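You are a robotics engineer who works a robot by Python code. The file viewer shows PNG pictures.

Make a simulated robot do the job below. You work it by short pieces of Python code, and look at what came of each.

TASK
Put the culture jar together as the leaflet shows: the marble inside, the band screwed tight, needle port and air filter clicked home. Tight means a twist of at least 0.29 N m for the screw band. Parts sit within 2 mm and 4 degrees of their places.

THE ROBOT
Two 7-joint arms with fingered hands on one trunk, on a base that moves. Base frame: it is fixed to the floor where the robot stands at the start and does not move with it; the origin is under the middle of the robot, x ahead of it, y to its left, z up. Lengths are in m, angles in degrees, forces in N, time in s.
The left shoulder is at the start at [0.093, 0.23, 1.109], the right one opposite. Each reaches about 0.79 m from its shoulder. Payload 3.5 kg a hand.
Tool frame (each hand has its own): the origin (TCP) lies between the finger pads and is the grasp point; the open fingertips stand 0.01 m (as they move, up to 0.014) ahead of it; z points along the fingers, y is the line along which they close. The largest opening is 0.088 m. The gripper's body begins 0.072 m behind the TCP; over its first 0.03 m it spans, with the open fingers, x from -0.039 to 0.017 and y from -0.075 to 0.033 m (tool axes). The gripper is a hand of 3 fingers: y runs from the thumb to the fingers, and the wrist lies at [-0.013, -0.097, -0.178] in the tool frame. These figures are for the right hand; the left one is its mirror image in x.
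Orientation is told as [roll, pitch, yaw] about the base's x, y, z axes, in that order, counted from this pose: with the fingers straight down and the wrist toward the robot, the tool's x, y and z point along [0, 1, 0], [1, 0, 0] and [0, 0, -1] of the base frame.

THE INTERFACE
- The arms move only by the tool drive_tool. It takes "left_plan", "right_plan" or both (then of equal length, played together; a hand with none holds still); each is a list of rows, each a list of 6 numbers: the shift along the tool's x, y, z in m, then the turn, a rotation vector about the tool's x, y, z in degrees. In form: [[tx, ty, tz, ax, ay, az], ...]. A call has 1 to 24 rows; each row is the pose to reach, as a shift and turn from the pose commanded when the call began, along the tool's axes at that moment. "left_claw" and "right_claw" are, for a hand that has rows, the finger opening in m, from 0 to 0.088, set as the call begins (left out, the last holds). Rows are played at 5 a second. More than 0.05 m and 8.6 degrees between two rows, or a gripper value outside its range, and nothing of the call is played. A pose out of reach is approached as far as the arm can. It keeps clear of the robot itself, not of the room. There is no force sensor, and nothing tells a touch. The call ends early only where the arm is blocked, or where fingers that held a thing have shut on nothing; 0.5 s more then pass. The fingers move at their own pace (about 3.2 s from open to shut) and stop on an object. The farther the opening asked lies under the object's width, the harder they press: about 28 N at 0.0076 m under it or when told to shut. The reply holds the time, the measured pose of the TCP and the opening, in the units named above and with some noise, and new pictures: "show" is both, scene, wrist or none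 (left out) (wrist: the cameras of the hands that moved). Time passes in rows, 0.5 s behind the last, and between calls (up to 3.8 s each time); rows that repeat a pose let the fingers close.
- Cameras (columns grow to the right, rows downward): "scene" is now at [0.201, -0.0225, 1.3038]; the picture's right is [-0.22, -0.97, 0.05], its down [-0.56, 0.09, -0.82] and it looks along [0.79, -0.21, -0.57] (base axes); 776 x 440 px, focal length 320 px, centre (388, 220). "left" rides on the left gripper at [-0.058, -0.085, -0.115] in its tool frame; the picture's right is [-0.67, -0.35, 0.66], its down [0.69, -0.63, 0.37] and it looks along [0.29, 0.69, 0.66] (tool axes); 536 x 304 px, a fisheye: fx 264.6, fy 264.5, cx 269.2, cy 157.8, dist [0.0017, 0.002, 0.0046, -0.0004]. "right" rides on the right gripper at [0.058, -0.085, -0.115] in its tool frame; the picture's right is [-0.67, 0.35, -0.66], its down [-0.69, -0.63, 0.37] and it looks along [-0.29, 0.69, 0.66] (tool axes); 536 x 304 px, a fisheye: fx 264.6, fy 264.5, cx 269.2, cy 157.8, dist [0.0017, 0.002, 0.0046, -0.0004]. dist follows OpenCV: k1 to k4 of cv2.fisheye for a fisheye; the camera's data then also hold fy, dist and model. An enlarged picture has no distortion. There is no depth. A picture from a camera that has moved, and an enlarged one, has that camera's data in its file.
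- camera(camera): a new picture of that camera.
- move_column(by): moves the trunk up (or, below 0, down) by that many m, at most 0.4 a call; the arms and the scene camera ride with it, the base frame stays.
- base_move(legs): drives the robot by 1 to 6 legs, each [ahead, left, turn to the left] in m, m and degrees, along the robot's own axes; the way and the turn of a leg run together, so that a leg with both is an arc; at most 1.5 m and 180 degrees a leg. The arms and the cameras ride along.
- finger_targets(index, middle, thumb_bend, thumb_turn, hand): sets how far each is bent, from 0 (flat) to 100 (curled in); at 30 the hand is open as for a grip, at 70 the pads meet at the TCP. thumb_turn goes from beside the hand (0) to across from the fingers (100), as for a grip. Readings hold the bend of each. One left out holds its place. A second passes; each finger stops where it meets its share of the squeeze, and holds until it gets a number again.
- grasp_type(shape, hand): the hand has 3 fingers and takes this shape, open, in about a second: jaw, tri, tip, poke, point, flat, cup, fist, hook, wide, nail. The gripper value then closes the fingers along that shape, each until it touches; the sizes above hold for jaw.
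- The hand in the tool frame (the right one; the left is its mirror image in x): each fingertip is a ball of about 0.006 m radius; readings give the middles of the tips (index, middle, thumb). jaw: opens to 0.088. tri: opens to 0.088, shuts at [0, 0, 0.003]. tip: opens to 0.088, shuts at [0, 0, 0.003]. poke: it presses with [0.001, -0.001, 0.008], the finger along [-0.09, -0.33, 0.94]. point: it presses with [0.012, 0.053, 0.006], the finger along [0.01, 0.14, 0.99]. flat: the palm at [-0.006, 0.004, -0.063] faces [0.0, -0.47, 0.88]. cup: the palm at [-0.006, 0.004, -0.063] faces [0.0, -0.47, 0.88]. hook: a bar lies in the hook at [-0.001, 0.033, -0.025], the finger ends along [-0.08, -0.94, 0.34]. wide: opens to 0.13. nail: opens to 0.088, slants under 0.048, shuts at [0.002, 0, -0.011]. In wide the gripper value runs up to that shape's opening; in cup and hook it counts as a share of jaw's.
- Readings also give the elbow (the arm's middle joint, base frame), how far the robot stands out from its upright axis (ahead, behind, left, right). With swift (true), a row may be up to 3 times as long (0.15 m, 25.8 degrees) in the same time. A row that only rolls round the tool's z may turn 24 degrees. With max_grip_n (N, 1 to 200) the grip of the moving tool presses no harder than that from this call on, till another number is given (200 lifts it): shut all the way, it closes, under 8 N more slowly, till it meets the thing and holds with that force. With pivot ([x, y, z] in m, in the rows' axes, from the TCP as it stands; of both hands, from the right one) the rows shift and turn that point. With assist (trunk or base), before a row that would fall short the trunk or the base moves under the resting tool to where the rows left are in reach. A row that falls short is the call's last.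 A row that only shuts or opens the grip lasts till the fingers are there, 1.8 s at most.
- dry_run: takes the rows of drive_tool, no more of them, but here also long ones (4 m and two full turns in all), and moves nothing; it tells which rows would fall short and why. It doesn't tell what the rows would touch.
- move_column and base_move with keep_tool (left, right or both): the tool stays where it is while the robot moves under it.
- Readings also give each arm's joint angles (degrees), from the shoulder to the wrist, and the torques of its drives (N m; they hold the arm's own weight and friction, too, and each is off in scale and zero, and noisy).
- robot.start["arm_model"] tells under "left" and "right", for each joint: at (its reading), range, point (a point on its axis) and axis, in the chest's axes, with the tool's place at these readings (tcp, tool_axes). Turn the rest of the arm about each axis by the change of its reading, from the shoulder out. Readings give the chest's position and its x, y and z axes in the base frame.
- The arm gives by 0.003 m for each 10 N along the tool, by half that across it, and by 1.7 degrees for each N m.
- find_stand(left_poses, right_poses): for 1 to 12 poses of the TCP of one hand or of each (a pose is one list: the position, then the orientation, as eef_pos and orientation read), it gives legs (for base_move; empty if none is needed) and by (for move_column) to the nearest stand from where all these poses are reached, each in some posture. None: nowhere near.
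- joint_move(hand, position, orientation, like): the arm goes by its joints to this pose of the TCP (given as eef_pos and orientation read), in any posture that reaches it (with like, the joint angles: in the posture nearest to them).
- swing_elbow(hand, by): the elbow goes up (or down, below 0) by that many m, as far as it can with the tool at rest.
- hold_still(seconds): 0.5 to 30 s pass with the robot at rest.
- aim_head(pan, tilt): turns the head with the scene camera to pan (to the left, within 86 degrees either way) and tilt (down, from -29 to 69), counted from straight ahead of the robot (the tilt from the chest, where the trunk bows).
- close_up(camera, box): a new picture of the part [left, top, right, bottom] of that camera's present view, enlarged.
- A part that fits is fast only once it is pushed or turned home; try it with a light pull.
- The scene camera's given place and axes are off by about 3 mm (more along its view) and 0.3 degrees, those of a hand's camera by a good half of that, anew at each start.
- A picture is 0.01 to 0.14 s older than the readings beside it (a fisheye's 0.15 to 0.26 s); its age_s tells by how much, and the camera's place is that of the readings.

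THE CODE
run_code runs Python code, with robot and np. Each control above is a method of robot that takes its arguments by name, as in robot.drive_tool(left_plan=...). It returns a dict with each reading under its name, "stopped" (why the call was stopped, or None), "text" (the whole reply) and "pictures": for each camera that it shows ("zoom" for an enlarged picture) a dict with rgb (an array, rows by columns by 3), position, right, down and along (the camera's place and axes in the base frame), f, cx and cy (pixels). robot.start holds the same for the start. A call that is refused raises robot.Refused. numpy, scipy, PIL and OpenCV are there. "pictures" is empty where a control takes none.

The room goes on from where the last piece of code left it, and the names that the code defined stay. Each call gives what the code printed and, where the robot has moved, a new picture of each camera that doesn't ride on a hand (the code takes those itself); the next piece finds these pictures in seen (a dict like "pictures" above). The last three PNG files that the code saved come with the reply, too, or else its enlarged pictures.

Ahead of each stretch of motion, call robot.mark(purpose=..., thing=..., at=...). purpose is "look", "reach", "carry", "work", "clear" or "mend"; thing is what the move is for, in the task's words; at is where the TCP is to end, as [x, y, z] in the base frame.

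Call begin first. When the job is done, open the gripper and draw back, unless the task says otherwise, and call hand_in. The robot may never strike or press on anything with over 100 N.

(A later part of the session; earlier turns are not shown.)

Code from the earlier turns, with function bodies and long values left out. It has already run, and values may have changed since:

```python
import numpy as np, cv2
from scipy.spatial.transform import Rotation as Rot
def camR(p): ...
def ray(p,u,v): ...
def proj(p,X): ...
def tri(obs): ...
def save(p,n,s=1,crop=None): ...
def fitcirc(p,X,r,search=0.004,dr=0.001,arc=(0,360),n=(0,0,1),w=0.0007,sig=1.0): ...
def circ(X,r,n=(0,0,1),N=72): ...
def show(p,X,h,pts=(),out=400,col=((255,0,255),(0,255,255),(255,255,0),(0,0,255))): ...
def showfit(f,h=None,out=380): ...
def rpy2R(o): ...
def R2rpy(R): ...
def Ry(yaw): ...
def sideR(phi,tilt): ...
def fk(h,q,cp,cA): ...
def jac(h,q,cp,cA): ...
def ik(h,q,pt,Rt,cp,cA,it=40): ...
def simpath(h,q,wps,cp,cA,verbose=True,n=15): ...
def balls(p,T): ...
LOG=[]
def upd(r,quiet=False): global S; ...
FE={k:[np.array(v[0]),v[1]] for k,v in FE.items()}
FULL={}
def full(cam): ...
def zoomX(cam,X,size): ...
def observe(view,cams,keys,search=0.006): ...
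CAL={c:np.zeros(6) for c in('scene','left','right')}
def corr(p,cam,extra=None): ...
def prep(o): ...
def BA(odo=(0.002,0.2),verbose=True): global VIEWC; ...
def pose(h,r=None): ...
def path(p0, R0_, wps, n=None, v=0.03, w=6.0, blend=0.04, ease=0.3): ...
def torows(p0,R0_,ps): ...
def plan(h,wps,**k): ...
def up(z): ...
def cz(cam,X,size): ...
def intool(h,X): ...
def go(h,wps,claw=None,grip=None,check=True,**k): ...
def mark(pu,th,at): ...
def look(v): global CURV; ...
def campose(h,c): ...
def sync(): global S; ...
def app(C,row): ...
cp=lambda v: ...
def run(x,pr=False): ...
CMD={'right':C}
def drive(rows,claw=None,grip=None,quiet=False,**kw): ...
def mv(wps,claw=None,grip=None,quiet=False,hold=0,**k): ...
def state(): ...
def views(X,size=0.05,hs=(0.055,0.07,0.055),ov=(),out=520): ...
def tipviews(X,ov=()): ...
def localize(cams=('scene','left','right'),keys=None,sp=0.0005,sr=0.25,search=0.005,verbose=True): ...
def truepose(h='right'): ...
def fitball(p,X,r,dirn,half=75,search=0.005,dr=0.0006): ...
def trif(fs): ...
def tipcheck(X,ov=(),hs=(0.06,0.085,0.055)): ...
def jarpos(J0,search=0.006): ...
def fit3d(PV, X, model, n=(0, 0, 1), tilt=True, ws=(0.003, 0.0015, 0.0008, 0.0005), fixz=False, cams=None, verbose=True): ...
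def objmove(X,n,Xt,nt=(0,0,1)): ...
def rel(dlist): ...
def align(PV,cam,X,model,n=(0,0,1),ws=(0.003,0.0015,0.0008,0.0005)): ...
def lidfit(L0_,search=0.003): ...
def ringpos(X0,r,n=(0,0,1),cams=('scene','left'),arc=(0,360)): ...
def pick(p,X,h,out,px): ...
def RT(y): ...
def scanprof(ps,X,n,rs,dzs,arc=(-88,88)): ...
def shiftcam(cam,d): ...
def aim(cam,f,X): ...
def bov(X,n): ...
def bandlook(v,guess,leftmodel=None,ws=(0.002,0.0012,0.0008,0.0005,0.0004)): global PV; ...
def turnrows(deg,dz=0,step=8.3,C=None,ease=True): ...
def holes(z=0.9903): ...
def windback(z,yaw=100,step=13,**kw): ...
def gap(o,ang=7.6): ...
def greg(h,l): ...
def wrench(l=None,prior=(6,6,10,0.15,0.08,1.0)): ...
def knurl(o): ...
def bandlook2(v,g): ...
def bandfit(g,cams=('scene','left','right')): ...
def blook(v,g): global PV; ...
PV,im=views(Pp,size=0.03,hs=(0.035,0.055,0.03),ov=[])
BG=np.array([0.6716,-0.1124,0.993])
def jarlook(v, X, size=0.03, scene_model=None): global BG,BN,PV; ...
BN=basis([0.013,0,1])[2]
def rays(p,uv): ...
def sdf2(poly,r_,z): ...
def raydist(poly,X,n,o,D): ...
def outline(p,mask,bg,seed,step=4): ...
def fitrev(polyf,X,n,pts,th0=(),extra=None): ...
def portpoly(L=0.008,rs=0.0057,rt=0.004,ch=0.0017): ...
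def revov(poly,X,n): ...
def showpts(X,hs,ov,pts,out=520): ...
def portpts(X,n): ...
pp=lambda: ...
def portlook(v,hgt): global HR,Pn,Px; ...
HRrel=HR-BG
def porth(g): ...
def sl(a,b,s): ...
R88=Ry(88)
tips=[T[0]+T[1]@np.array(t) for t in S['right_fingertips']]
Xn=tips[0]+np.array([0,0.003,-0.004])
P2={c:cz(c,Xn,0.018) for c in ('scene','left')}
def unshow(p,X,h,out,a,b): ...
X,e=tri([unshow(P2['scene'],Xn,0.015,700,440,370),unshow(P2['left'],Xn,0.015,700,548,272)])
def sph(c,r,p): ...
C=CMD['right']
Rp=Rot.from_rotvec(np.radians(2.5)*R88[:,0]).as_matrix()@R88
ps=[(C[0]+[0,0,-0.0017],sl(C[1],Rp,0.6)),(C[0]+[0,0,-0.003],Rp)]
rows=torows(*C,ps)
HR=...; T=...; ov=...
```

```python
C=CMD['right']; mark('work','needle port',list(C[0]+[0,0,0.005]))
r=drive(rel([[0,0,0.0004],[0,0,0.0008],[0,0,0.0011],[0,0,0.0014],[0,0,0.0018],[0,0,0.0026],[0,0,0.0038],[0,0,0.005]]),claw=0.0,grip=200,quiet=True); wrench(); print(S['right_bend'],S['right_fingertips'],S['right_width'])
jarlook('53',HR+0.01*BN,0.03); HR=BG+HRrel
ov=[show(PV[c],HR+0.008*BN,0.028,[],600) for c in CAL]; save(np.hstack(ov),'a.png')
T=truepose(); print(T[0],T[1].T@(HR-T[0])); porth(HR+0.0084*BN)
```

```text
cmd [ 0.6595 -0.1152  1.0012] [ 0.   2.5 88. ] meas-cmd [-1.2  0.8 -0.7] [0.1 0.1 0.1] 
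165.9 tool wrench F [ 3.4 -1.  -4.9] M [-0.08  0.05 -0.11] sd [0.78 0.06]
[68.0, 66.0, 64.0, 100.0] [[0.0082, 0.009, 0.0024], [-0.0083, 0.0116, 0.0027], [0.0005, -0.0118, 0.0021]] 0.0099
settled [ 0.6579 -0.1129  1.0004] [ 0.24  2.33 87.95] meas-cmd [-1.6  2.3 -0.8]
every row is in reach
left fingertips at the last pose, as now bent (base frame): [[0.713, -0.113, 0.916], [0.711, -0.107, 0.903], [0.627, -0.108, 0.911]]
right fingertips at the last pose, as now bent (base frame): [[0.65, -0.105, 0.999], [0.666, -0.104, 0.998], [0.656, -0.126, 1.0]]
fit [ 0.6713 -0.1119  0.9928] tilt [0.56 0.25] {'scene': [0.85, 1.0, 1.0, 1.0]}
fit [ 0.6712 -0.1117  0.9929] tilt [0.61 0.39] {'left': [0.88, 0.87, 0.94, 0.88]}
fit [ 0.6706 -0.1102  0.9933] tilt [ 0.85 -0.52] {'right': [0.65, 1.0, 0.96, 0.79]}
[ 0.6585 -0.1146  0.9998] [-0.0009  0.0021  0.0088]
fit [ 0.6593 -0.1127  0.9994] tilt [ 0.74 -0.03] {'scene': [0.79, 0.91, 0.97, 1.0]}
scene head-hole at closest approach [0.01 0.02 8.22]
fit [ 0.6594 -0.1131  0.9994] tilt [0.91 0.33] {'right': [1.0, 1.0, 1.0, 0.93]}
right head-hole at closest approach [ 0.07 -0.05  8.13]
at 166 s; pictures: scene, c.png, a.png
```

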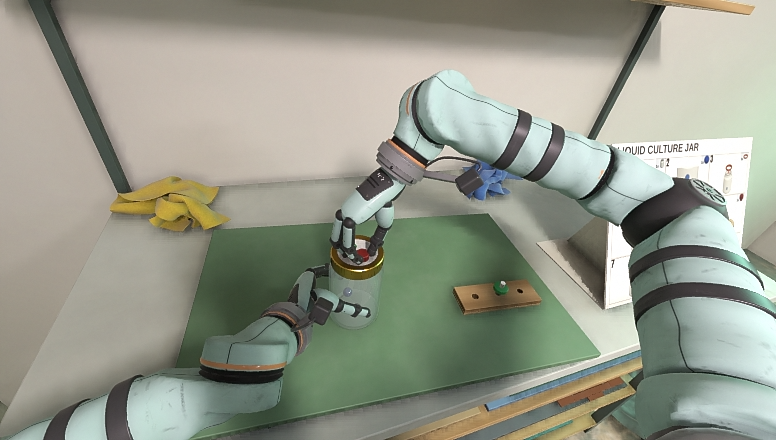

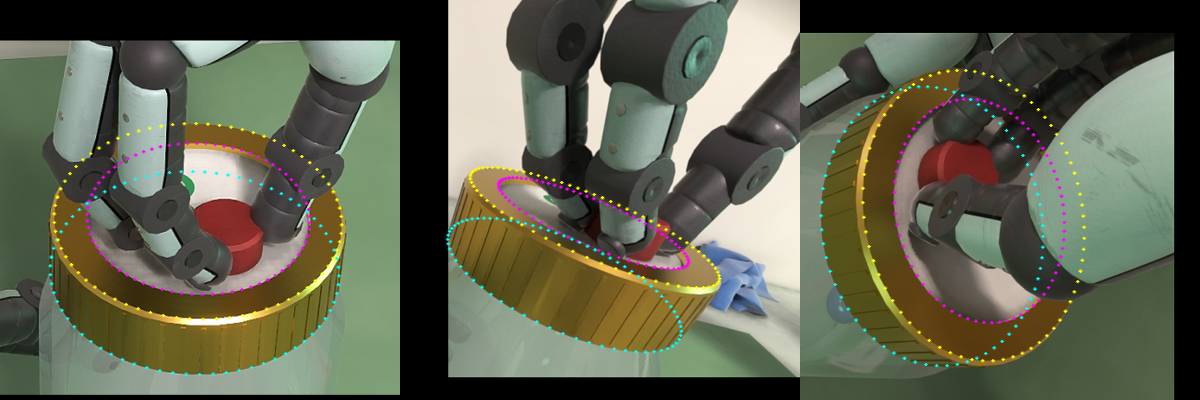

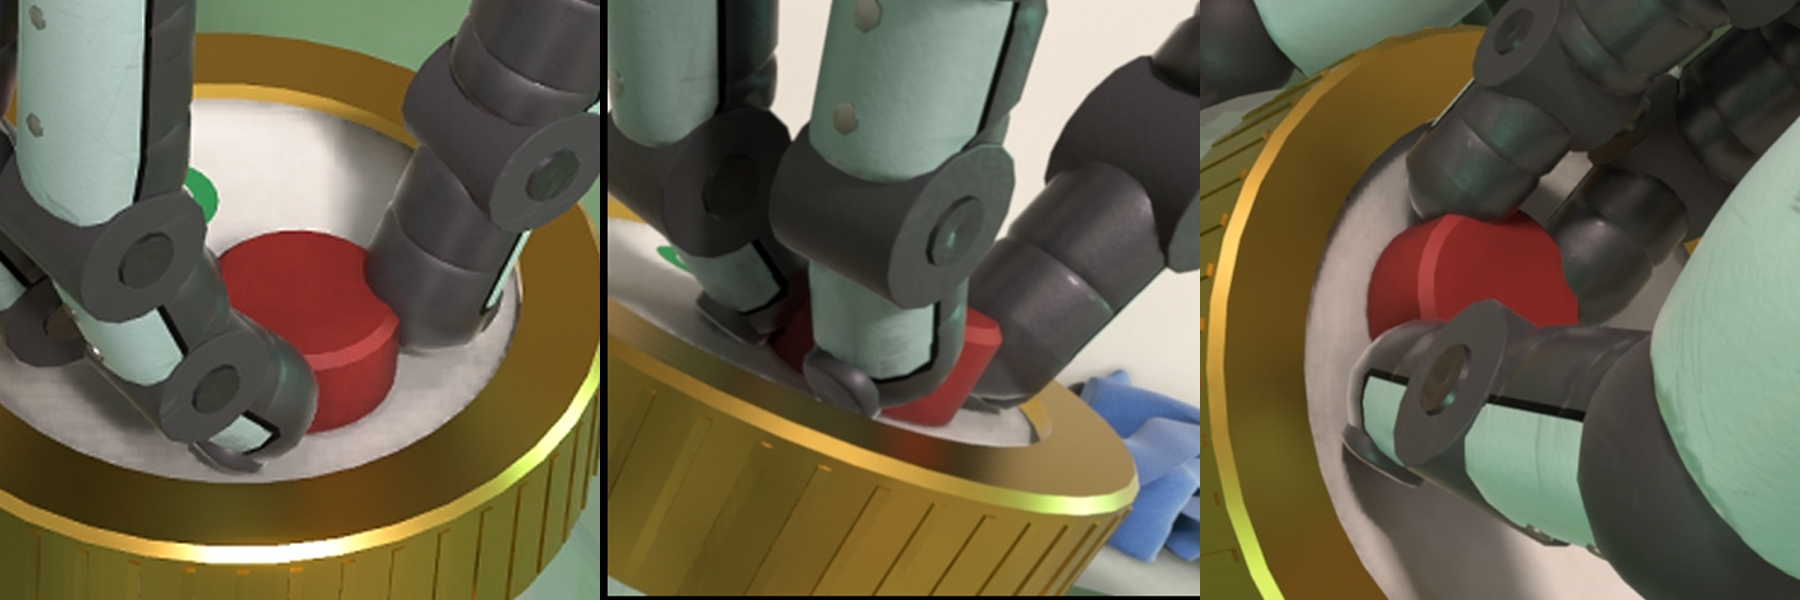

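```python
print(FE['ftop']); print([ (j['range']) for j in robot.start['arm_model']['right']['joints']] if 'joints' in robot.start['arm_model']['right'] else robot.start['arm_model']['right'])
for l in LOG[-22:]:
    if 'cmd' in l: print(l['clock'],l['cmd'][0],R2rpy(l['cmd'][1]).round(1),l['right_joint angles'])
Xf=np.array([0.5816,-0.3515,0.895]); p=cz('scene',Xf,0.04); save(show(p,Xf,0.035,[],700),'a.png')
```

```text
[array([ 0.5816, -0.3515,  0.9047]), np.float64(0.004072721385138741)]
{'at': [46.5, 142.22, -6.02, 113.15, 153.23, -76.97, 47.07], 'range': [[-66.0, 170.0], [-23.0, 147.0], [-147.0, 147.0], [2.0, 144.0], [-164.0, 164.0], [-164.0, 164.0], [-172.0, 172.0]], 'point': [[0.037, -0.1721, 0.0009], [0.0514, -0.2376, 0.0069], [0.0136, -0.2977, 0.0628], [-0.053, -0.4338, 0.2121], [0.0221, -0.4144, 0.2686], [0.1872, -0.3388, 0.3379], [0.2293, -0.3388, 0.3024]], 'axis': [[-0.0009, -0.9551, 0.2963], [-0.6866, -0.2148, -0.6945], [-0.4181, -0.6648, 0.619], [-0.5194, 0.734, 0.4375], [0.8496, 0.3888, 0.3564], [0.7908, -0.5902, 0.162], [0.7642, -0.0005, -0.645]], 'slides': [False, False, False, False, False, False, False], 'tcp': [0.3212, -0.3262, 0.186], 'tool_axes': [[0.0005, 1.0, -0.0001], [0.975, -0.0004, 0.2222], [0.2222, -0.0003, -0.975]]}
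128.4 [ 0.6739 -0.1119  0.9865] [ 0.  0. 98.] [79.0, 76.8, -48.7, 101.5, 153.3, -94.6, -25.6]
129.9 [ 0.6739 -0.1119  0.9865] [ 0.  0. 98.] [78.9, 76.8, -48.7, 101.6, 153.3, -94.4, -25.4]
131.2 [ 0.6729 -0.1122  0.9844] [ 0.  0. 86.] [76.9, 80.4, -47.8, 106.3, 146.9, -85.4, -19.1]
132.0 [ 0.6728 -0.112   0.9856] [ 0.  0. 94.] [77.8, 77.8, -47.9, 102.8, 151.6, -91.7, -23.9]
133.5 [ 0.6728 -0.112   0.9856] [ 0.  0. 94.] [77.8, 78.0, -48.1, 103.4, 150.8, -91.2, -23.1]
134.9 [ 0.6728 -0.112   1.0206] [ 0.  0. 94.] [82.6, 78.3, -47.9, 101.4, 155.2, -95.8, -19.5]
139.5 [ 0.5955 -0.3076  0.9055] [ 0.  -1.5 15. ] [47.8, 129.4, -61.2, 131.5, 102.7, -18.1, 15.8]
140.8 [ 0.5957 -0.3083  0.8835] [ 0.  -1.5 15. ] [44.4, 127.1, -61.1, 131.1, 91.9, -15.5, 23.6]
143.2 [ 0.5957 -0.3083  0.8835] [ 0.  -1.5 15. ] [44.4, 127.0, -60.9, 131.1, 92.5, -15.9, 23.3]
148.0 [ 0.659  -0.1142  1.0219] [-0.  -1.5 75. ] [76.8, 86.4, -43.3, 112.7, 143.6, -80.3, -5.9]
149.3 [ 0.6584 -0.1137  1.0118] [-1.4  3.6 75. ] [79.7, 84.7, -46.0, 114.0, 139.7, -83.9, -1.0]
150.6 [ 0.6577 -0.1133  1.0011] [-1.4  3.6 75. ] [78.2, 84.6, -46.0, 114.8, 138.1, -82.3, -1.6]
151.9 [ 0.6577 -0.1133  0.9966] [-1.4  3.6 75. ] [77.7, 84.7, -45.9, 114.9, 137.8, -81.9, -2.1]
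153.4 [ 0.6577 -0.1133  1.0141] [-1.4  3.6 75. ] [79.9, 85.0, -45.6, 114.2, 140.2, -84.3, -0.8]
155.0 [ 0.6642 -0.1217  1.0146] [-1.4  3.6 75. ] [79.6, 84.7, -45.6, 111.8, 140.9, -85.4, -2.4]
156.3 [ 0.6642 -0.1207  1.0036] [-1.4  3.6 75. ] [78.5, 84.4, -45.7, 112.4, 139.8, -84.1, -2.8]
158.4 [ 0.6574 -0.1136  1.0012] [ 0.  0. 75.] [74.9, 85.8, -43.7, 114.4, 140.2, -79.3, -5.4]
160.3 [ 0.658  -0.1136  1.0002] [ 0.  0. 75.] [75.0, 85.5, -43.8, 114.1, 140.2, -79.4, -5.3]
161.4 [ 0.658  -0.1136  1.0042] [ 0.  0. 75.] [75.4, 85.6, -43.7, 113.9, 140.6, -79.8, -5.2]
162.7 [ 0.6595 -0.1152  0.9992] [ 0.  0. 88.] [77.0, 82.3, -45.5, 108.6, 149.1, -87.6, -17.1]
163.6 [ 0.6595 -0.1152  0.9962] [ 0.   2.5 88. ] [78.7, 81.4, -46.8, 108.3, 148.3, -89.6, -15.0]
165.9 [ 0.6595 -0.1152  1.0012] [ 0.   2.5 88. ] [78.9, 81.6, -46.8, 108.5, 148.3, -89.7, -14.6]
at 166 s; pictures: a.png
```

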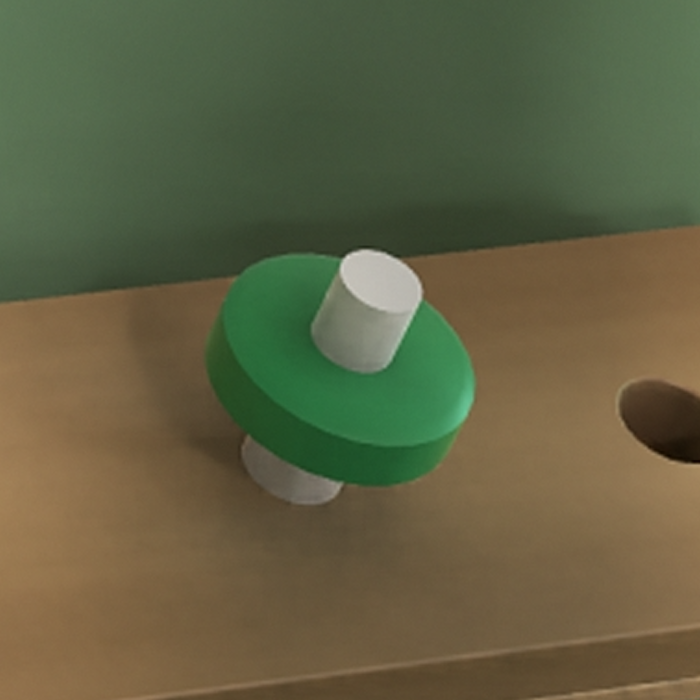

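```python
p=FULL['scene']
def onz(p,u,v,z):
    o,d=ray(p,u,v); return o+d*(z-o[2])/d[2]
for uv in [(604,308),(537,243),(570,240)]: print(uv,onz(p,*uv,0.861))
print({k:v[0] for k,v in FE.items()})
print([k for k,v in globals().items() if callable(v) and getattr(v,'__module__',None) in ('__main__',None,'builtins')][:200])
C=CMD['right']
for yaw in (15,25,35,45,60):
    ps=path(C[0],C[1],[(C[0]+up(0.035),C[1]),(np.array([0.583,-0.353,0.975]),Ry(yaw)),(np.array([0.583,-0.353,0.8925]),Ry(yaw))]); d=robot.dry_run(right_plan=torows(*C,ps)); print(yaw,len(ps),d['text'][:200], [k for k in d.keys()])
```

```text
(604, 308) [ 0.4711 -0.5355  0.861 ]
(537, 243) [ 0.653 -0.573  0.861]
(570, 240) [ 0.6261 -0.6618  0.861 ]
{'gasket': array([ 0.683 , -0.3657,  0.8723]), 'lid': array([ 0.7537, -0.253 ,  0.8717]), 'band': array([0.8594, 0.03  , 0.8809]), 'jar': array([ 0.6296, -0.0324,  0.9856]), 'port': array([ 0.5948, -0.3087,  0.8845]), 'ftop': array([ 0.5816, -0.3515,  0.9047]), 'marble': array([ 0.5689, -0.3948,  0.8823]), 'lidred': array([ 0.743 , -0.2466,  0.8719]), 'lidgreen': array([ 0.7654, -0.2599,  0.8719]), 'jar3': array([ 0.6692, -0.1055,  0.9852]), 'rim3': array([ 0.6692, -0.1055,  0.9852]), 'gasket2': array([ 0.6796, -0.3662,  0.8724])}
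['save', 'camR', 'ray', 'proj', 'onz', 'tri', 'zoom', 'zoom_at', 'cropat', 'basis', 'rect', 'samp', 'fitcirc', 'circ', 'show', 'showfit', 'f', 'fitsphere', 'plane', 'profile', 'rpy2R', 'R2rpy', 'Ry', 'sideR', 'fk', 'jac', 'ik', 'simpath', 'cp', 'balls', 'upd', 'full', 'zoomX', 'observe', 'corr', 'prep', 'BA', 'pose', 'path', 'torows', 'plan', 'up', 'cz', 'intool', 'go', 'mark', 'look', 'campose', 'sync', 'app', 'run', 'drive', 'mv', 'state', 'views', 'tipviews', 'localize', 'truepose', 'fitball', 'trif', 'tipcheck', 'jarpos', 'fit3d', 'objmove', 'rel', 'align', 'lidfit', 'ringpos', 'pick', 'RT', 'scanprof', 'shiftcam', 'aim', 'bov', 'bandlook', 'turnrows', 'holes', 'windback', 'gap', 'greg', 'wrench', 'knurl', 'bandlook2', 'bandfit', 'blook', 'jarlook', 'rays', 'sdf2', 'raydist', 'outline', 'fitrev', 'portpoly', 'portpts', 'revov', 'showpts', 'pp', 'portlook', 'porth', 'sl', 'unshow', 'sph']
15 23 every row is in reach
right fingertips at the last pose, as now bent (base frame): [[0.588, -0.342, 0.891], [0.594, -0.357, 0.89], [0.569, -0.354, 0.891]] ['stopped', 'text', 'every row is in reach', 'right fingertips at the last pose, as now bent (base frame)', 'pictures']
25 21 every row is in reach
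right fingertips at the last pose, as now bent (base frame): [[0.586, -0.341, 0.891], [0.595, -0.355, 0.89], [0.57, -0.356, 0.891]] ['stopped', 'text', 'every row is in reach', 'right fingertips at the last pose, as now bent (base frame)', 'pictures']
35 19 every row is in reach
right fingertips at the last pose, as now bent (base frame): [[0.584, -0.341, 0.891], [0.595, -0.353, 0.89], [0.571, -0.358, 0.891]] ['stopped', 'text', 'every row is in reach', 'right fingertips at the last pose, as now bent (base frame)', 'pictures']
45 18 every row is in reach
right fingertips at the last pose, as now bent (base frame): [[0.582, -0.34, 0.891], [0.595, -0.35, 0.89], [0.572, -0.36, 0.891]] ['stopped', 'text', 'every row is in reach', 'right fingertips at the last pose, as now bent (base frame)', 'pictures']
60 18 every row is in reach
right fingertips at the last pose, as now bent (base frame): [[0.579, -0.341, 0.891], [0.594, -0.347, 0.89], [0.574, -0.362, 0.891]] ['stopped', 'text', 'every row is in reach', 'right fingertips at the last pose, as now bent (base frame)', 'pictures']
at 166 s; pictures: scene
```

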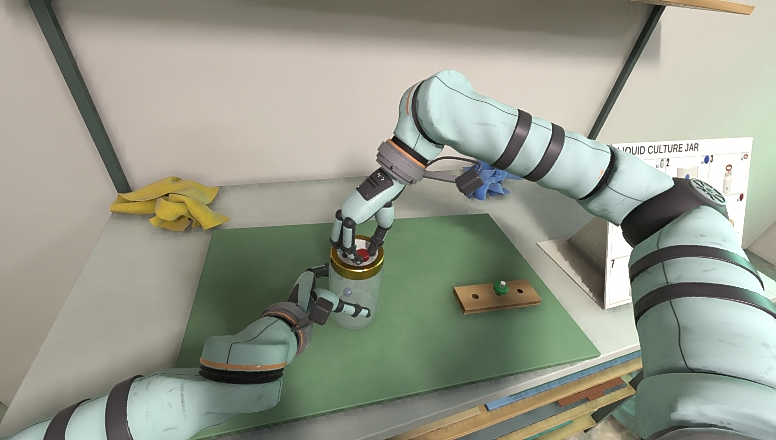

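```python
for yaw in (15,25,35,45):
    print(yaw); simpath('right',S['right_joint angles'],[('over',[0.583,-0.353,0.975],Ry(yaw)),('grip',[0.583,-0.353,0.8925],Ry(yaw))],S['chest position'],S['chest axes'])
    print('  cam',np.array([0.583,-0.353,0.8925])+Ry(yaw)@np.array([0.058,-0.085,-0.115]))
l=[l for l in LOG if abs(l['clock']-140.8)<0.06][0]; print(fk('right',l['right_joint angles'],l['chest position'],l['chest axes'])[2].round(3))
o,d=ray(FULL['scene'],611,144)
for z in (1.0,1.04,1.08,1.12): print(o+d*(z-o[2])/d[2])
l=[l for l in LOG if abs(l['clock']-139.5)<0.06][0]; print(np.array(l['rows']).round(3))
```

```text
15
  over [ 56. 138. -63. 123. 144. -35. -15.] err 0.0 elbow [ 0.23 -0.37  1.26] wrist [ 0.49 -0.39  1.15]
  grip [ 48. 130. -68. 125. 132. -18. -18.] err 0.0001 elbow [ 0.26 -0.39  1.24] wrist [ 0.49 -0.39  1.07]
  cam [ 0.4859 -0.319   1.0075]
25
  over [ 59. 135. -65. 119. 154. -42. -30.] err 0.0 elbow [ 0.23 -0.38  1.25] wrist [ 0.5  -0.41  1.15]
  grip [ 54. 128. -73. 121. 148. -26. -39.] err 0.0001 elbow [ 0.26 -0.4   1.23] wrist [ 0.5  -0.41  1.07]
  cam [ 0.4815 -0.3364  1.0075]
35
  over [ 62. 133. -67. 115. 161. -50. -40.] err 0.0 elbow [ 0.24 -0.39  1.24] wrist [ 0.51 -0.42  1.15]
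  grip [ 56. 126. -74. 117. 158. -35. -53.] err 0.0001 elbow [ 0.27 -0.41  1.22] wrist [ 0.51 -0.42  1.07]
  cam [ 0.4801 -0.3542  1.0075]
45
  over [ 68. 129. -70. 111. 164. -59. -46.] err 0.0002 elbow [ 0.25 -0.4   1.22] wrist [ 0.52 -0.43  1.15]
  grip [ 60. 124. -76. 113. 163. -44. -60.] err 0.0001 elbow [ 0.27 -0.41  1.21] wrist [ 0.52 -0.43  1.07]
  cam [ 0.4819 -0.3721  1.0075]
[[ 0.267 -0.075  1.077]
 [ 0.282 -0.14   1.08 ]
 [ 0.272 -0.215  1.129]
 [ 0.272 -0.4    1.235]
 [ 0.353 -0.399  1.183]
 [ 0.495 -0.345  1.062]
 [ 0.528 -0.337  1.019]]
[ 0.7713 -0.974   1.    ]
[ 0.7195 -0.8372  1.04  ]
[ 0.6677 -0.7003  1.08  ]
[ 0.6159 -0.5635  1.12  ]
[[ 0.002 -0.004 -0.    -0.     0.     1.545]
 [ 0.005 -0.01  -0.001 -0.     0.     4.396]
 [ 0.009 -0.02  -0.003 -0.     0.     8.551]
 [ 0.015 -0.033 -0.004 -0.     0.    13.99 ]
 [ 0.021 -0.048 -0.006 -0.     0.    20.19 ]
 [ 0.028 -0.063 -0.005 -0.     0.    26.435]
 [ 0.034 -0.077 -0.002 -0.01  -0.008 32.393]
 [ 0.041 -0.091  0.004 -0.156 -0.129 38.062]
 [ 0.047 -0.104  0.012 -0.296 -0.244 43.444]
 [ 0.054 -0.118  0.022 -0.448 -0.369 49.22 ]
 [ 0.061 -0.132  0.033 -0.604 -0.498 55.09 ]
 [ 0.069 -0.146  0.044 -0.761 -0.628 60.96 ]
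 [ 0.076 -0.16   0.055 -0.921 -0.759 66.845]
 [ 0.085 -0.178  0.071 -1.134 -0.935 74.654]
 [ 0.089 -0.187  0.085 -1.254 -1.034 78.995]
 [ 0.091 -0.19   0.095 -1.254 -1.034 78.995]
 [ 0.091 -0.19   0.107 -1.254 -1.034 78.995]
 [ 0.091 -0.19   0.115 -1.254 -1.034 78.995]
 [ 0.091 -0.19   0.115 -1.254 -1.034 78.995]]
at 166 s; pictures: none, as the robot has not moved
```

```python
C=CMD['right']; RF=Ry(28); OFF2=np.array([-0.0019,0.0012,0.0006])
Xd=np.array([0.5816,-0.3515,0.8917])
GF=Xd-RF@np.array([-0.0015,0.0,0.0018])-OFF2; print(GF)
hov=GF+up(0.026)
ps=path(C[0],C[1],[(C[0]+up(0.045),sl(C[1],RF,0.03)),(hov+up(0.045),RF),(hov,RF)],n=20,blend=0.03)
for p_,R_ in ps[:12]:
    tp=[p_+R_@np.array(t) for t in ([0.005,0.031,0.01],[-0.009,0.031,0.01],[0,-0.031,0.01])]
    print(p_, [ (round(np.linalg.norm(t[:2]-BG[:2]),3),round(t[2],3)) for t in tp])
rows=torows(*C,[(C[0]-up(0.0005),C[1])]+ps); rows+=[rows[-1]]; print(len(rows),robot.dry_run(right_plan=rows)['text'])
```

```text
[ 0.5828 -0.3514  0.8929]
[ 0.6595 -0.1152  1.0069] [(np.float64(0.032), np.float64(0.996)), (np.float64(0.027), np.float64(0.996)), (np.float64(0.037), np.float64(0.998))]
[ 0.6595 -0.1152  1.0167] [(np.float64(0.031), np.float64(1.005)), (np.float64(0.027), np.float64(1.005)), (np.float64(0.037), np.float64(1.008))]
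[ 0.6594 -0.1156  1.0287] [(np.float64(0.031), np.float64(1.017)), (np.float64(0.026), np.float64(1.017)), (np.float64(0.038), np.float64(1.02))]
[ 0.6578 -0.1205  1.0374] [(np.float64(0.028), np.float64(1.026)), (np.float64(0.021), np.float64(1.026)), (np.float64(0.043), np.float64(1.029))]
[ 0.6534 -0.1341  1.039 ] [(np.float64(0.02), np.float64(1.028)), (np.float64(0.008), np.float64(1.028)), (np.float64(0.058), np.float64(1.03))]
[ 0.6467 -0.1545  1.0325] [(np.float64(0.025), np.float64(1.021)), (np.float64(0.017), np.float64(1.021)), (np.float64(0.08), np.float64(1.024))]
[ 0.6403 -0.1742  1.0256] [(np.float64(0.041), np.float64(1.015)), (np.float64(0.038), np.float64(1.015)), (np.float64(0.101), np.float64(1.017))]
[ 0.6339 -0.194   1.0187] [(np.float64(0.06), np.float64(1.008)), (np.float64(0.06), np.float64(1.008)), (np.float64(0.122), np.float64(1.01))]
[ 0.6275 -0.2137  1.0119] [(np.float64(0.08), np.float64(1.001)), (np.float64(0.082), np.float64(1.001)), (np.float64(0.142), np.float64(1.003))]
[ 0.6211 -0.2335  1.005 ] [(np.float64(0.1), np.float64(0.994)), (np.float64(0.104), np.float64(0.994)), (np.float64(0.162), np.float64(0.996))]
[ 0.6147 -0.2532  0.9981] [(np.float64(0.121), np.float64(0.988)), (np.float64(0.126), np.float64(0.988)), (np.float64(0.182), np.float64(0.989))]
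[ 0.6083 -0.2729  0.9912] [(np.float64(0.143), np.float64(0.981)), (np.float64(0.149), np.float64(0.981)), (np.float64(0.202), np.float64(0.982))]
22 every row is in reach
right fingertips at the last pose, as now bent (base frame): [[0.585, -0.339, 0.917], [0.595, -0.353, 0.916], [0.57, -0.355, 0.917]]
at 166 s; pictures: scene
```

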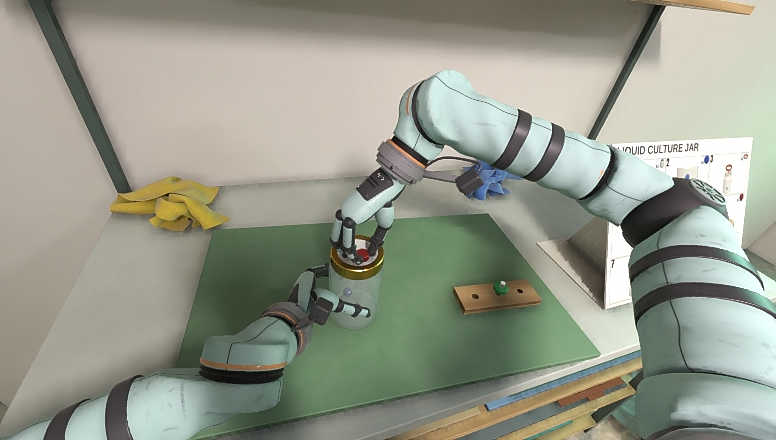

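```python
C=CMD['right']; mark('clear','needle port',list(C[0]+up(0.022)))
r=drive(rel([[0,0,-0.001],[0,0,-0.001],[0,0,0.002],[0,0,0.008],[0,0,0.016],[0,0,0.022]]),claw=0.038,quiet=True); print(S['right_width']); w=wrench()
if not r['stopped'] and abs(w[2])<3:
    C=CMD['right']; mark('reach','air filter',list(GF))
    r=mv([(C[0]+up(0.018),sl(C[1],RF,0.03)),(hov+up(0.045),RF),(hov,RF)],quiet=True,hold=1,n=17,blend=0.03)
    look('54'); state(); print(S['right_joint angles'],S['right_fingertips'])
    PV={c:cz(c,Xd+up(0.008),0.035) for c in ('scene','right')}
    save(np.hstack([show(PV[c],Xd+up(0.008),0.04,[circ(FE['ftop'][0],0.004),circ(Xd+up(0.003),0.0124),circ(Xd-up(0.003),0.0124)],700) for c in PV]),'a.png')
```

```text
cmd [ 0.6595 -0.1152  1.0232] [ 0.   2.5 88. ] meas-cmd [-2.7  0.4  0.1] [0.1 0.1 0.2] 
0.0364
167.4 tool wrench F [ 0.2 -0.4 -0.7] M [-0.01  0.   -0.04] sd [0.78 0.06]
  cmd [ 0.5828 -0.3514  0.9189] [ 0.  0. 28.] meas-cmd [-0.9 -0.   0.2] [-0.05  0.09 -0.1 ] 
settled [ 0.5817 -0.3505  0.9204] [ 0.08 -0.03 27.98] meas-cmd [-1.1  0.9  1.5]
every row is in reach
left fingertips at the last pose, as now bent (base frame): [[0.713, -0.113, 0.916], [0.711, -0.107, 0.903], [0.627, -0.109, 0.912]]
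right fingertips at the last pose, as now bent (base frame): [[0.601, -0.334, 0.915], [0.608, -0.348, 0.916], [0.558, -0.363, 0.916]]
[63.4, 130.0, -75.6, 120.6, 147.4, -34.6, -35.4] [[0.0054, 0.0252, 0.0031], [-0.0104, 0.0249, 0.0029], [-0.0008, -0.0256, 0.0029]]
at 171 s; pictures: scene, a.png
```

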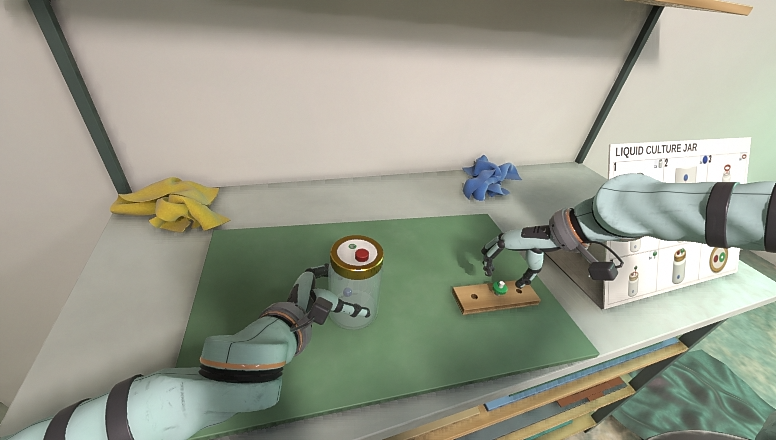

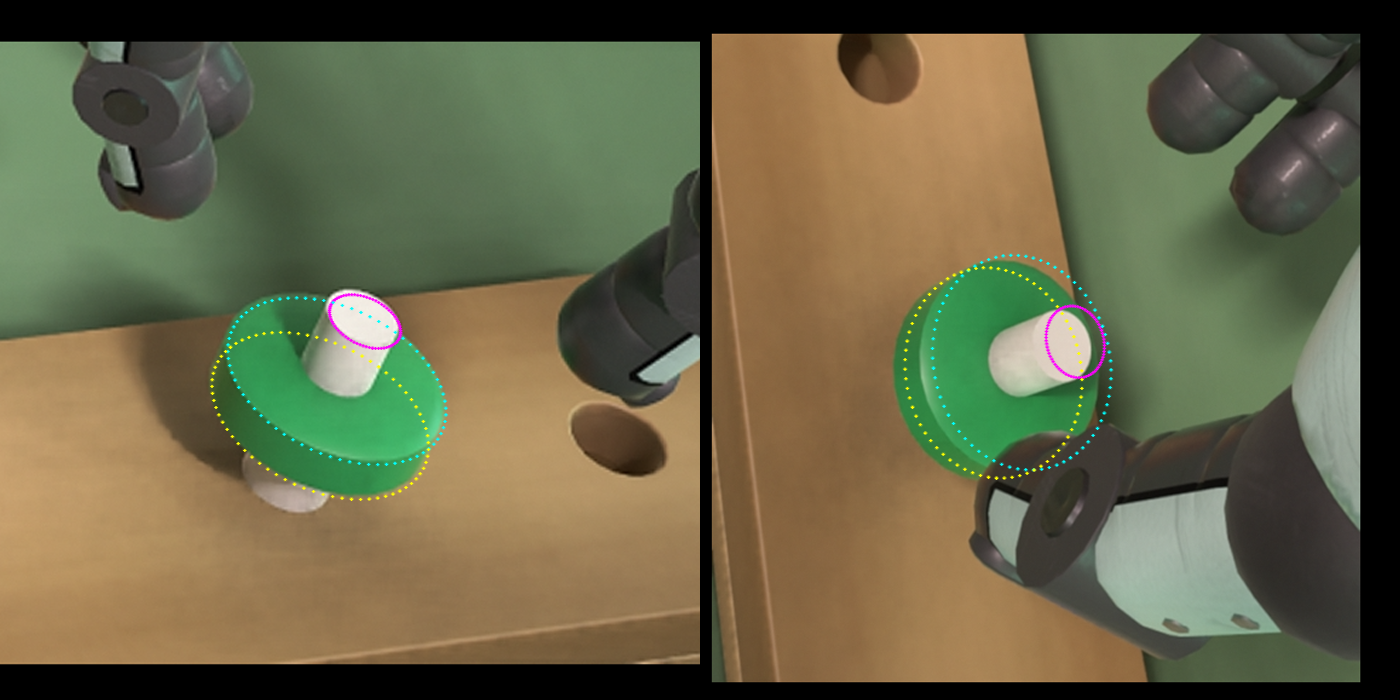

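```python
FM=[(0.004,0.013,(-180,180)),(0.0124,0.003,(-75,75)),(0.0124,-0.003,(-70,70)),(0.004,0.004,(-70,70)),(0.0124,0.003,(100,260))]
res={}
for c in ('scene','right'):
    f=fitcirc(PV[c],FE['ftop'][0],0.004,0.003,0.0); g=f['X']-up(0.013)
    o_,d=ray(PV[c],*proj(PV[c],f['X'])[0]); g=o_+d*((FE['ftop'][0]-o_)@d)-up(0.013)
    res[c]=fit3d(PV,g,FM,cams=(c,),ws=(0.0008,0.0005,0.0004,0.0003))
save(np.hstack([show(PV[c],Xd+up(0.004),0.024,[circ(res[c][0]+dz*res[c][1],r_,res[c][1]) for r_,dz,_ in FM[:4]],700) for c in PV]),'a.png')
z=robot.close_up(camera='scene',box=[600,235,745,310])['pictures']['zoom']; save(z['rgb'],'b.png')
```

```text
fit [ 0.5814 -0.3502  0.8933] tilt [-0.19  0.24] {'scene': [0.99, 1.0, 1.0, 1.0, 0.81]}
fit [ 0.5816 -0.3514  0.8891] tilt [-0.26  0.15] {'right': [1.0, 0.9, 1.0, 1.0, 0.85]}
at 171 s; pictures: a.png, b.png
```

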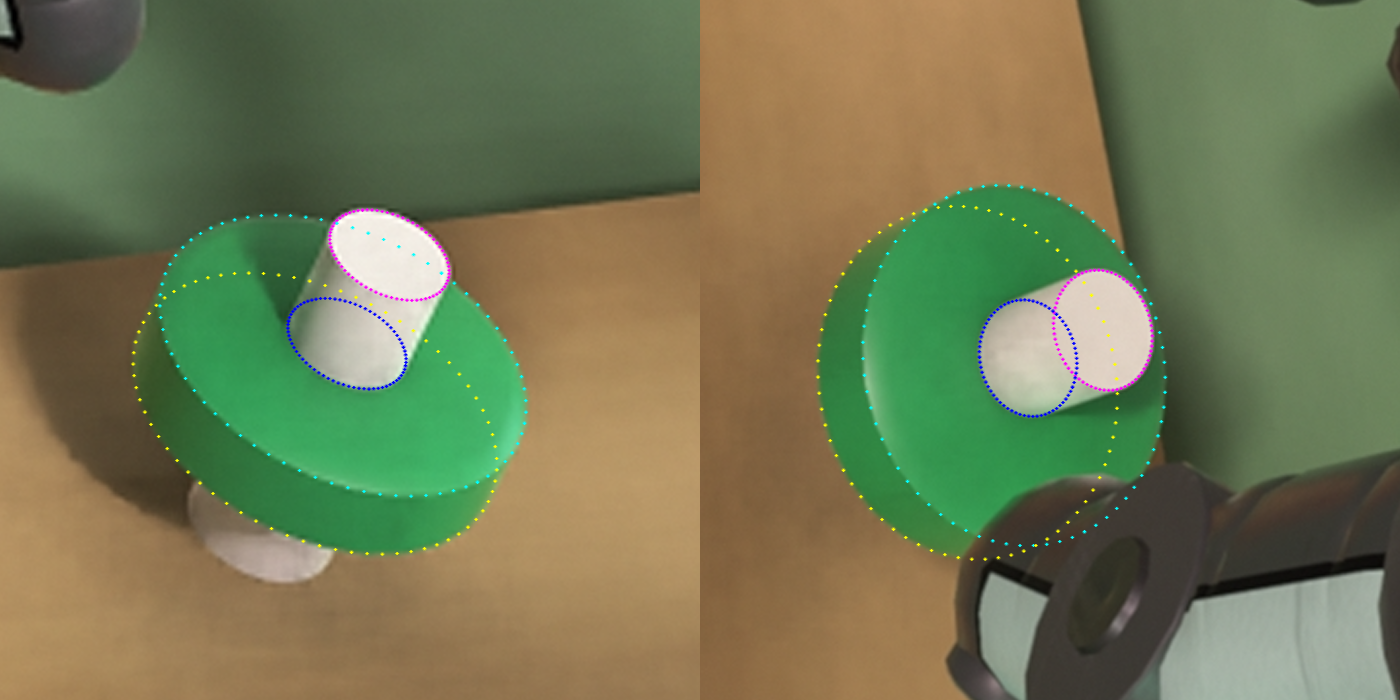

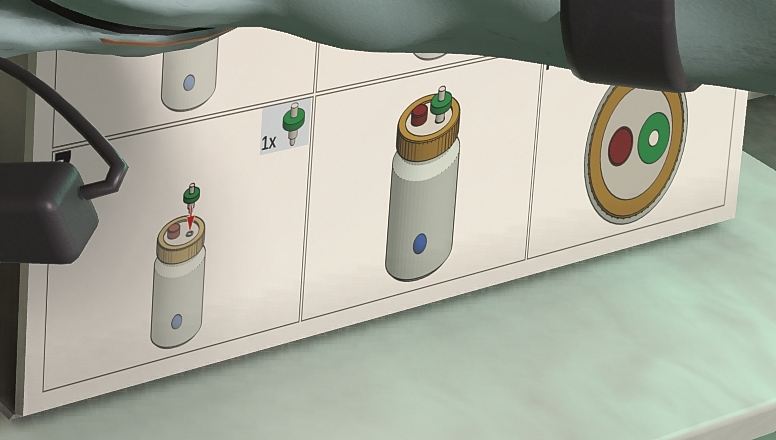

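```python
r=drive(rel([[0,0,-0.006],[0,0,-0.015],[0,0,-0.022],[0,0,-0.0255],[0,0,-0.026]]),quiet=True)
def ffit(c,g,n=(0,0,1),M=None):
    n=np.array(n,float); f=fitcirc(PV[c],g+0.013*n,0.004,0.003,0.0,n=n); o_,d=ray(PV[c],*proj(PV[c],f['X'])[0]); g2=o_+d*((g+0.013*n-o_)@d)-0.013*n
    return fit3d(PV,g2,M or FM,n=n,cams=(c,),ws=(0.0008,0.0005,0.0004,0.0003))
look('55'); state(); print(S['right_joint angles'],S['right_fingertips'])
PV={c:cz(c,Xd+up(0.004),0.038) for c in ('scene','right')}
res={c:ffit(c,Xd) for c in PV}
for c in PV: shiftcam(c,Xd-res[c][0])
T=truepose(); print('true',T[0],'true-cmd',((T[0]-CMD['right'][0])*1e3).round(1),'disc in tool',(T[1].T@(Xd-T[0])*1e3).round(2))
tips=[T[0]+T[1]@(np.array(t)-[0,0,0.0012]) for t in S['right_fingertips']]
save(np.hstack([show(PV[c],Xd+up(0.004),0.04,[np.vstack([circ(Xd+up(dz),r_) for r_,dz,_ in FM[:4]])]+[np.vstack([sph(t,0.0058,PV[c]) for t in tips])],800) for c in PV]),'a.png')
```

```text
cmd [ 0.5828 -0.3514  0.8929] [ 0.  0. 28.] meas-cmd [-1.8  1.2  0.4] [-0.05  0.09 -0.1 ] 
settled [ 0.5805 -0.3499  0.8929] [ 0.14  0.01 27.94] meas-cmd [-2.3  1.5 -0. ]
every row is in reach
left fingertips at the last pose, as now bent (base frame): [[0.713, -0.113, 0.916], [0.711, -0.107, 0.903], [0.627, -0.109, 0.912]]
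right fingertips at the last pose, as now bent (base frame): [[0.601, -0.335, 0.889], [0.608, -0.348, 0.89], [0.558, -0.363, 0.89]]
[62.5, 127.5, -78.8, 120.7, 145.4, -29.8, -38.3] [[0.0054, 0.0252, 0.0031], [-0.0104, 0.0249, 0.0029], [-0.0008, -0.0256, 0.0029]]
fit [ 0.5812 -0.3499  0.8935] tilt [-0.21  0.3 ] {'scene': [1.0, 1.0, 1.0, 1.0, 0.83]}
fit [ 0.5815 -0.3512  0.8884] tilt [-0.37  0.17] {'right': [1.0, 1.0, 0.91, 1.0, 0.89]}
true [ 0.5805 -0.3502  0.8962] true-cmd [-2.3  1.2  3.3] disc in tool [-1.64  0.33  4.47]
at 172 s; pictures: scene, a.png
```

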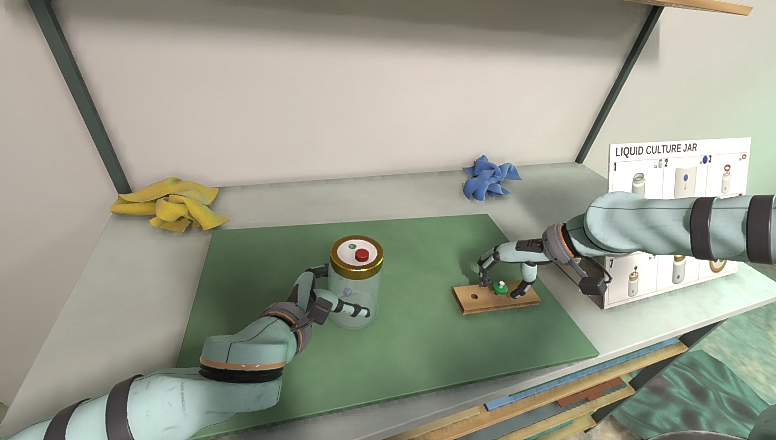

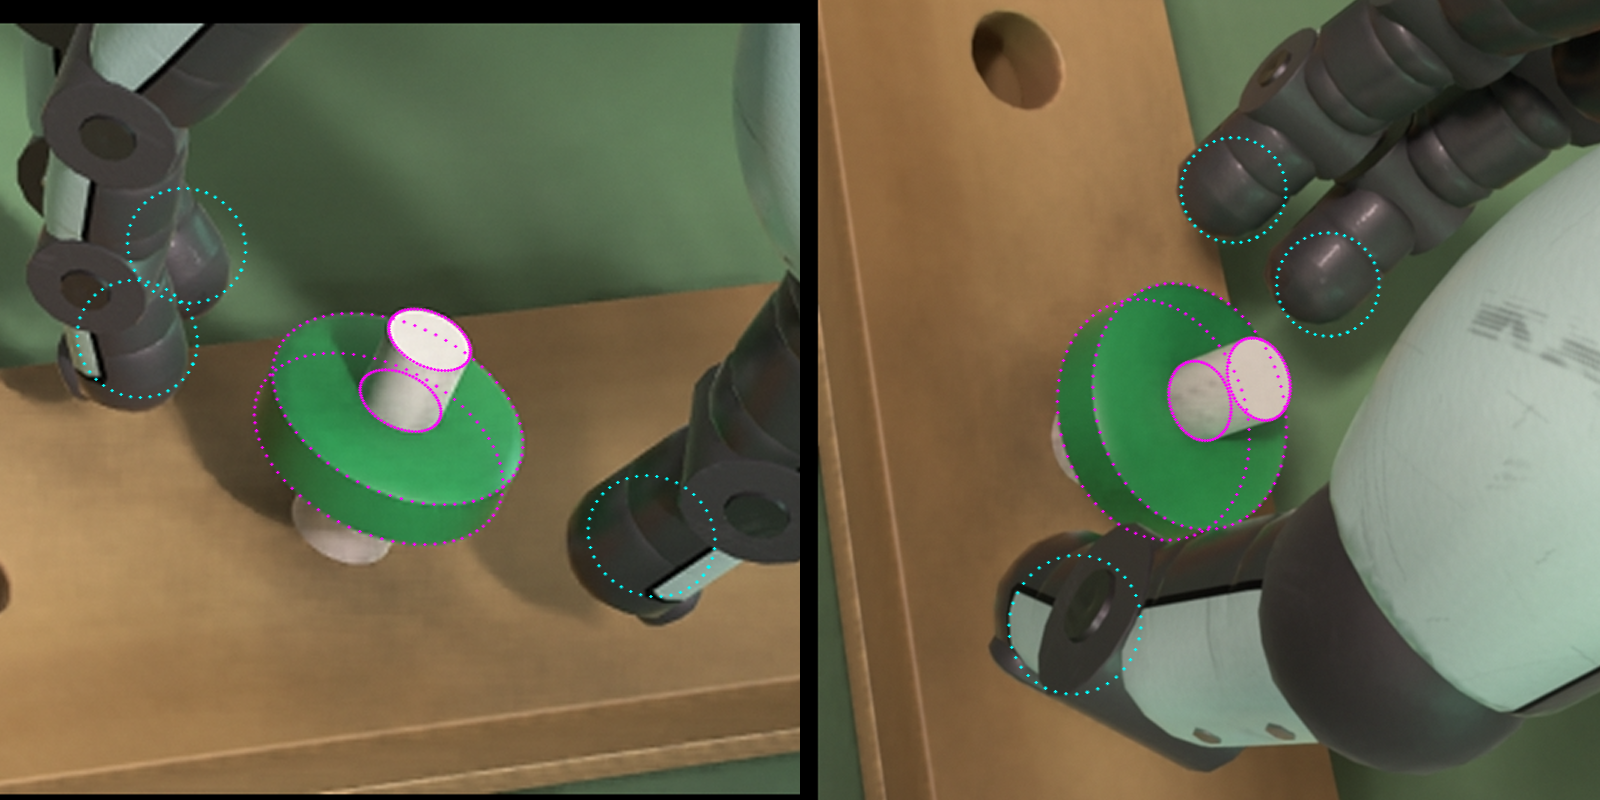

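```python
R_=T[1]; ims=[]
for i,dirn,r0 in((0,R_@[0,-0.35,1],0.0057),(1,R_@[0,-0.35,1],0.0057),(2,R_@[0,0.7,0.7],0.0066)):
    fs=[]
    for c in('scene','right'):
        g=tips[i]-(up(0.002) if c=='scene' else 0); p=cz(c,g,0.015)
        dd=dirn if c!='right' else (R_@[0,-0.5,1] if i<2 else R_@[0.3,1,0.3]); hf=70
        if c=='scene' and i==1: dd=R_@[-0.3,-1,0.3]; hf=50
        if c=='right' and i==2: hf=45
        f=fitball(p,g,r0,dd,half=hf,search=0.002,dr=0); ims.append(showfit(f,0.02,312)); fs.append(f)
    X,e=tri([(f['p'],*proj(f['p'],f['X'])[0]) for f in fs]); print(i,'ball-disc in tool axes',(R_.T@(X-Xd)*1e3).round(1),e,[round(f['frac'],2) for f in fs])
save(np.hstack(ims),'a.png'); print(PV['scene'].get('age_s'),PV['right'].get('age_s'))
```

```text
0 ball-disc in tool axes [ 7.9 25.1 -1.7] [0.0005, 0.0005] [0.85, 1.0]
1 ball-disc in tool axes [-7.1 25.3 -1.6] [0.0004, 0.0004] [1.0, 0.85]
2 ball-disc in tool axes [  1.6 -24.9  -2.2] [0.0005, 0.0005] [1.0, 0.57]
0.113 0.211
at 172 s; pictures: a.png
```

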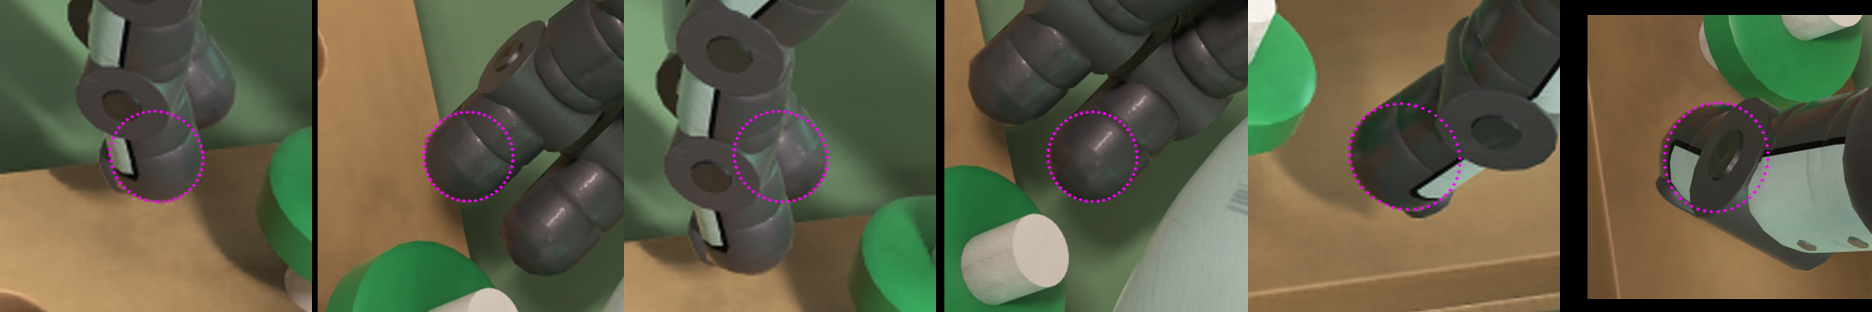

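```python
d=-0.0004*RF[:,0]
r=drive(rel([d+[0,0,-0.0013]]*6),claw=0.0,grip=200,quiet=True); wrench(); print(S['right_bend'],S['right_fingertips'],S['right_width'])
look('56'); state()
PV={c:cz(c,Xd+up(0.004),0.038) for c in ('scene','right')}
res={c:ffit(c,Xd) for c in PV}
save(np.hstack([show(PV[c],Xd+up(0.004),0.034,[np.vstack([circ(res[c][0]+dz*res[c][1],r_,res[c][1]) for r_,dz,_ in FM[:4]])],800) for c in PV]),'a.png')
```

```text
cmd [ 0.583  -0.3517  0.8916] [ 0.  0. 28.] meas-cmd [-1.3  0.7  0.3] [-0.05  0.09 -0.1 ] 
173.9 tool wrench F [-0.6 -0.3 -0.4] M [-0.01 -0.01  0.06] sd [1.15 0.06]
[63.0, 63.0, 61.0, 100.0] [[0.0048, 0.0128, 0.0039], [-0.0092, 0.0144, 0.0023], [-0.0002, -0.016, 0.0012]] 0.0145
settled [ 0.5813 -0.351   0.8925] [ 0.08  0.08 28.01] meas-cmd [-1.7  0.7  0.9]
every row is in reach
left fingertips at the last pose, as now bent (base frame): [[0.713, -0.113, 0.916], [0.711, -0.107, 0.903], [0.627, -0.109, 0.912]]
right fingertips at the last pose, as now bent (base frame): [[0.591, -0.341, 0.888], [0.598, -0.353, 0.889], [0.567, -0.359, 0.89]]
fit [ 0.583  -0.3519  0.8928] tilt [1.45 0.35] {'scene': [1.0, 1.0, 0.87, 1.0, 0.85]}
fit [ 0.5825 -0.3523  0.8929] tilt [1.71 0.16] {'right': [1.0, 0.74, 0.81, 1.0, 0.74]}
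at 174 s; pictures: scene, a.png
```

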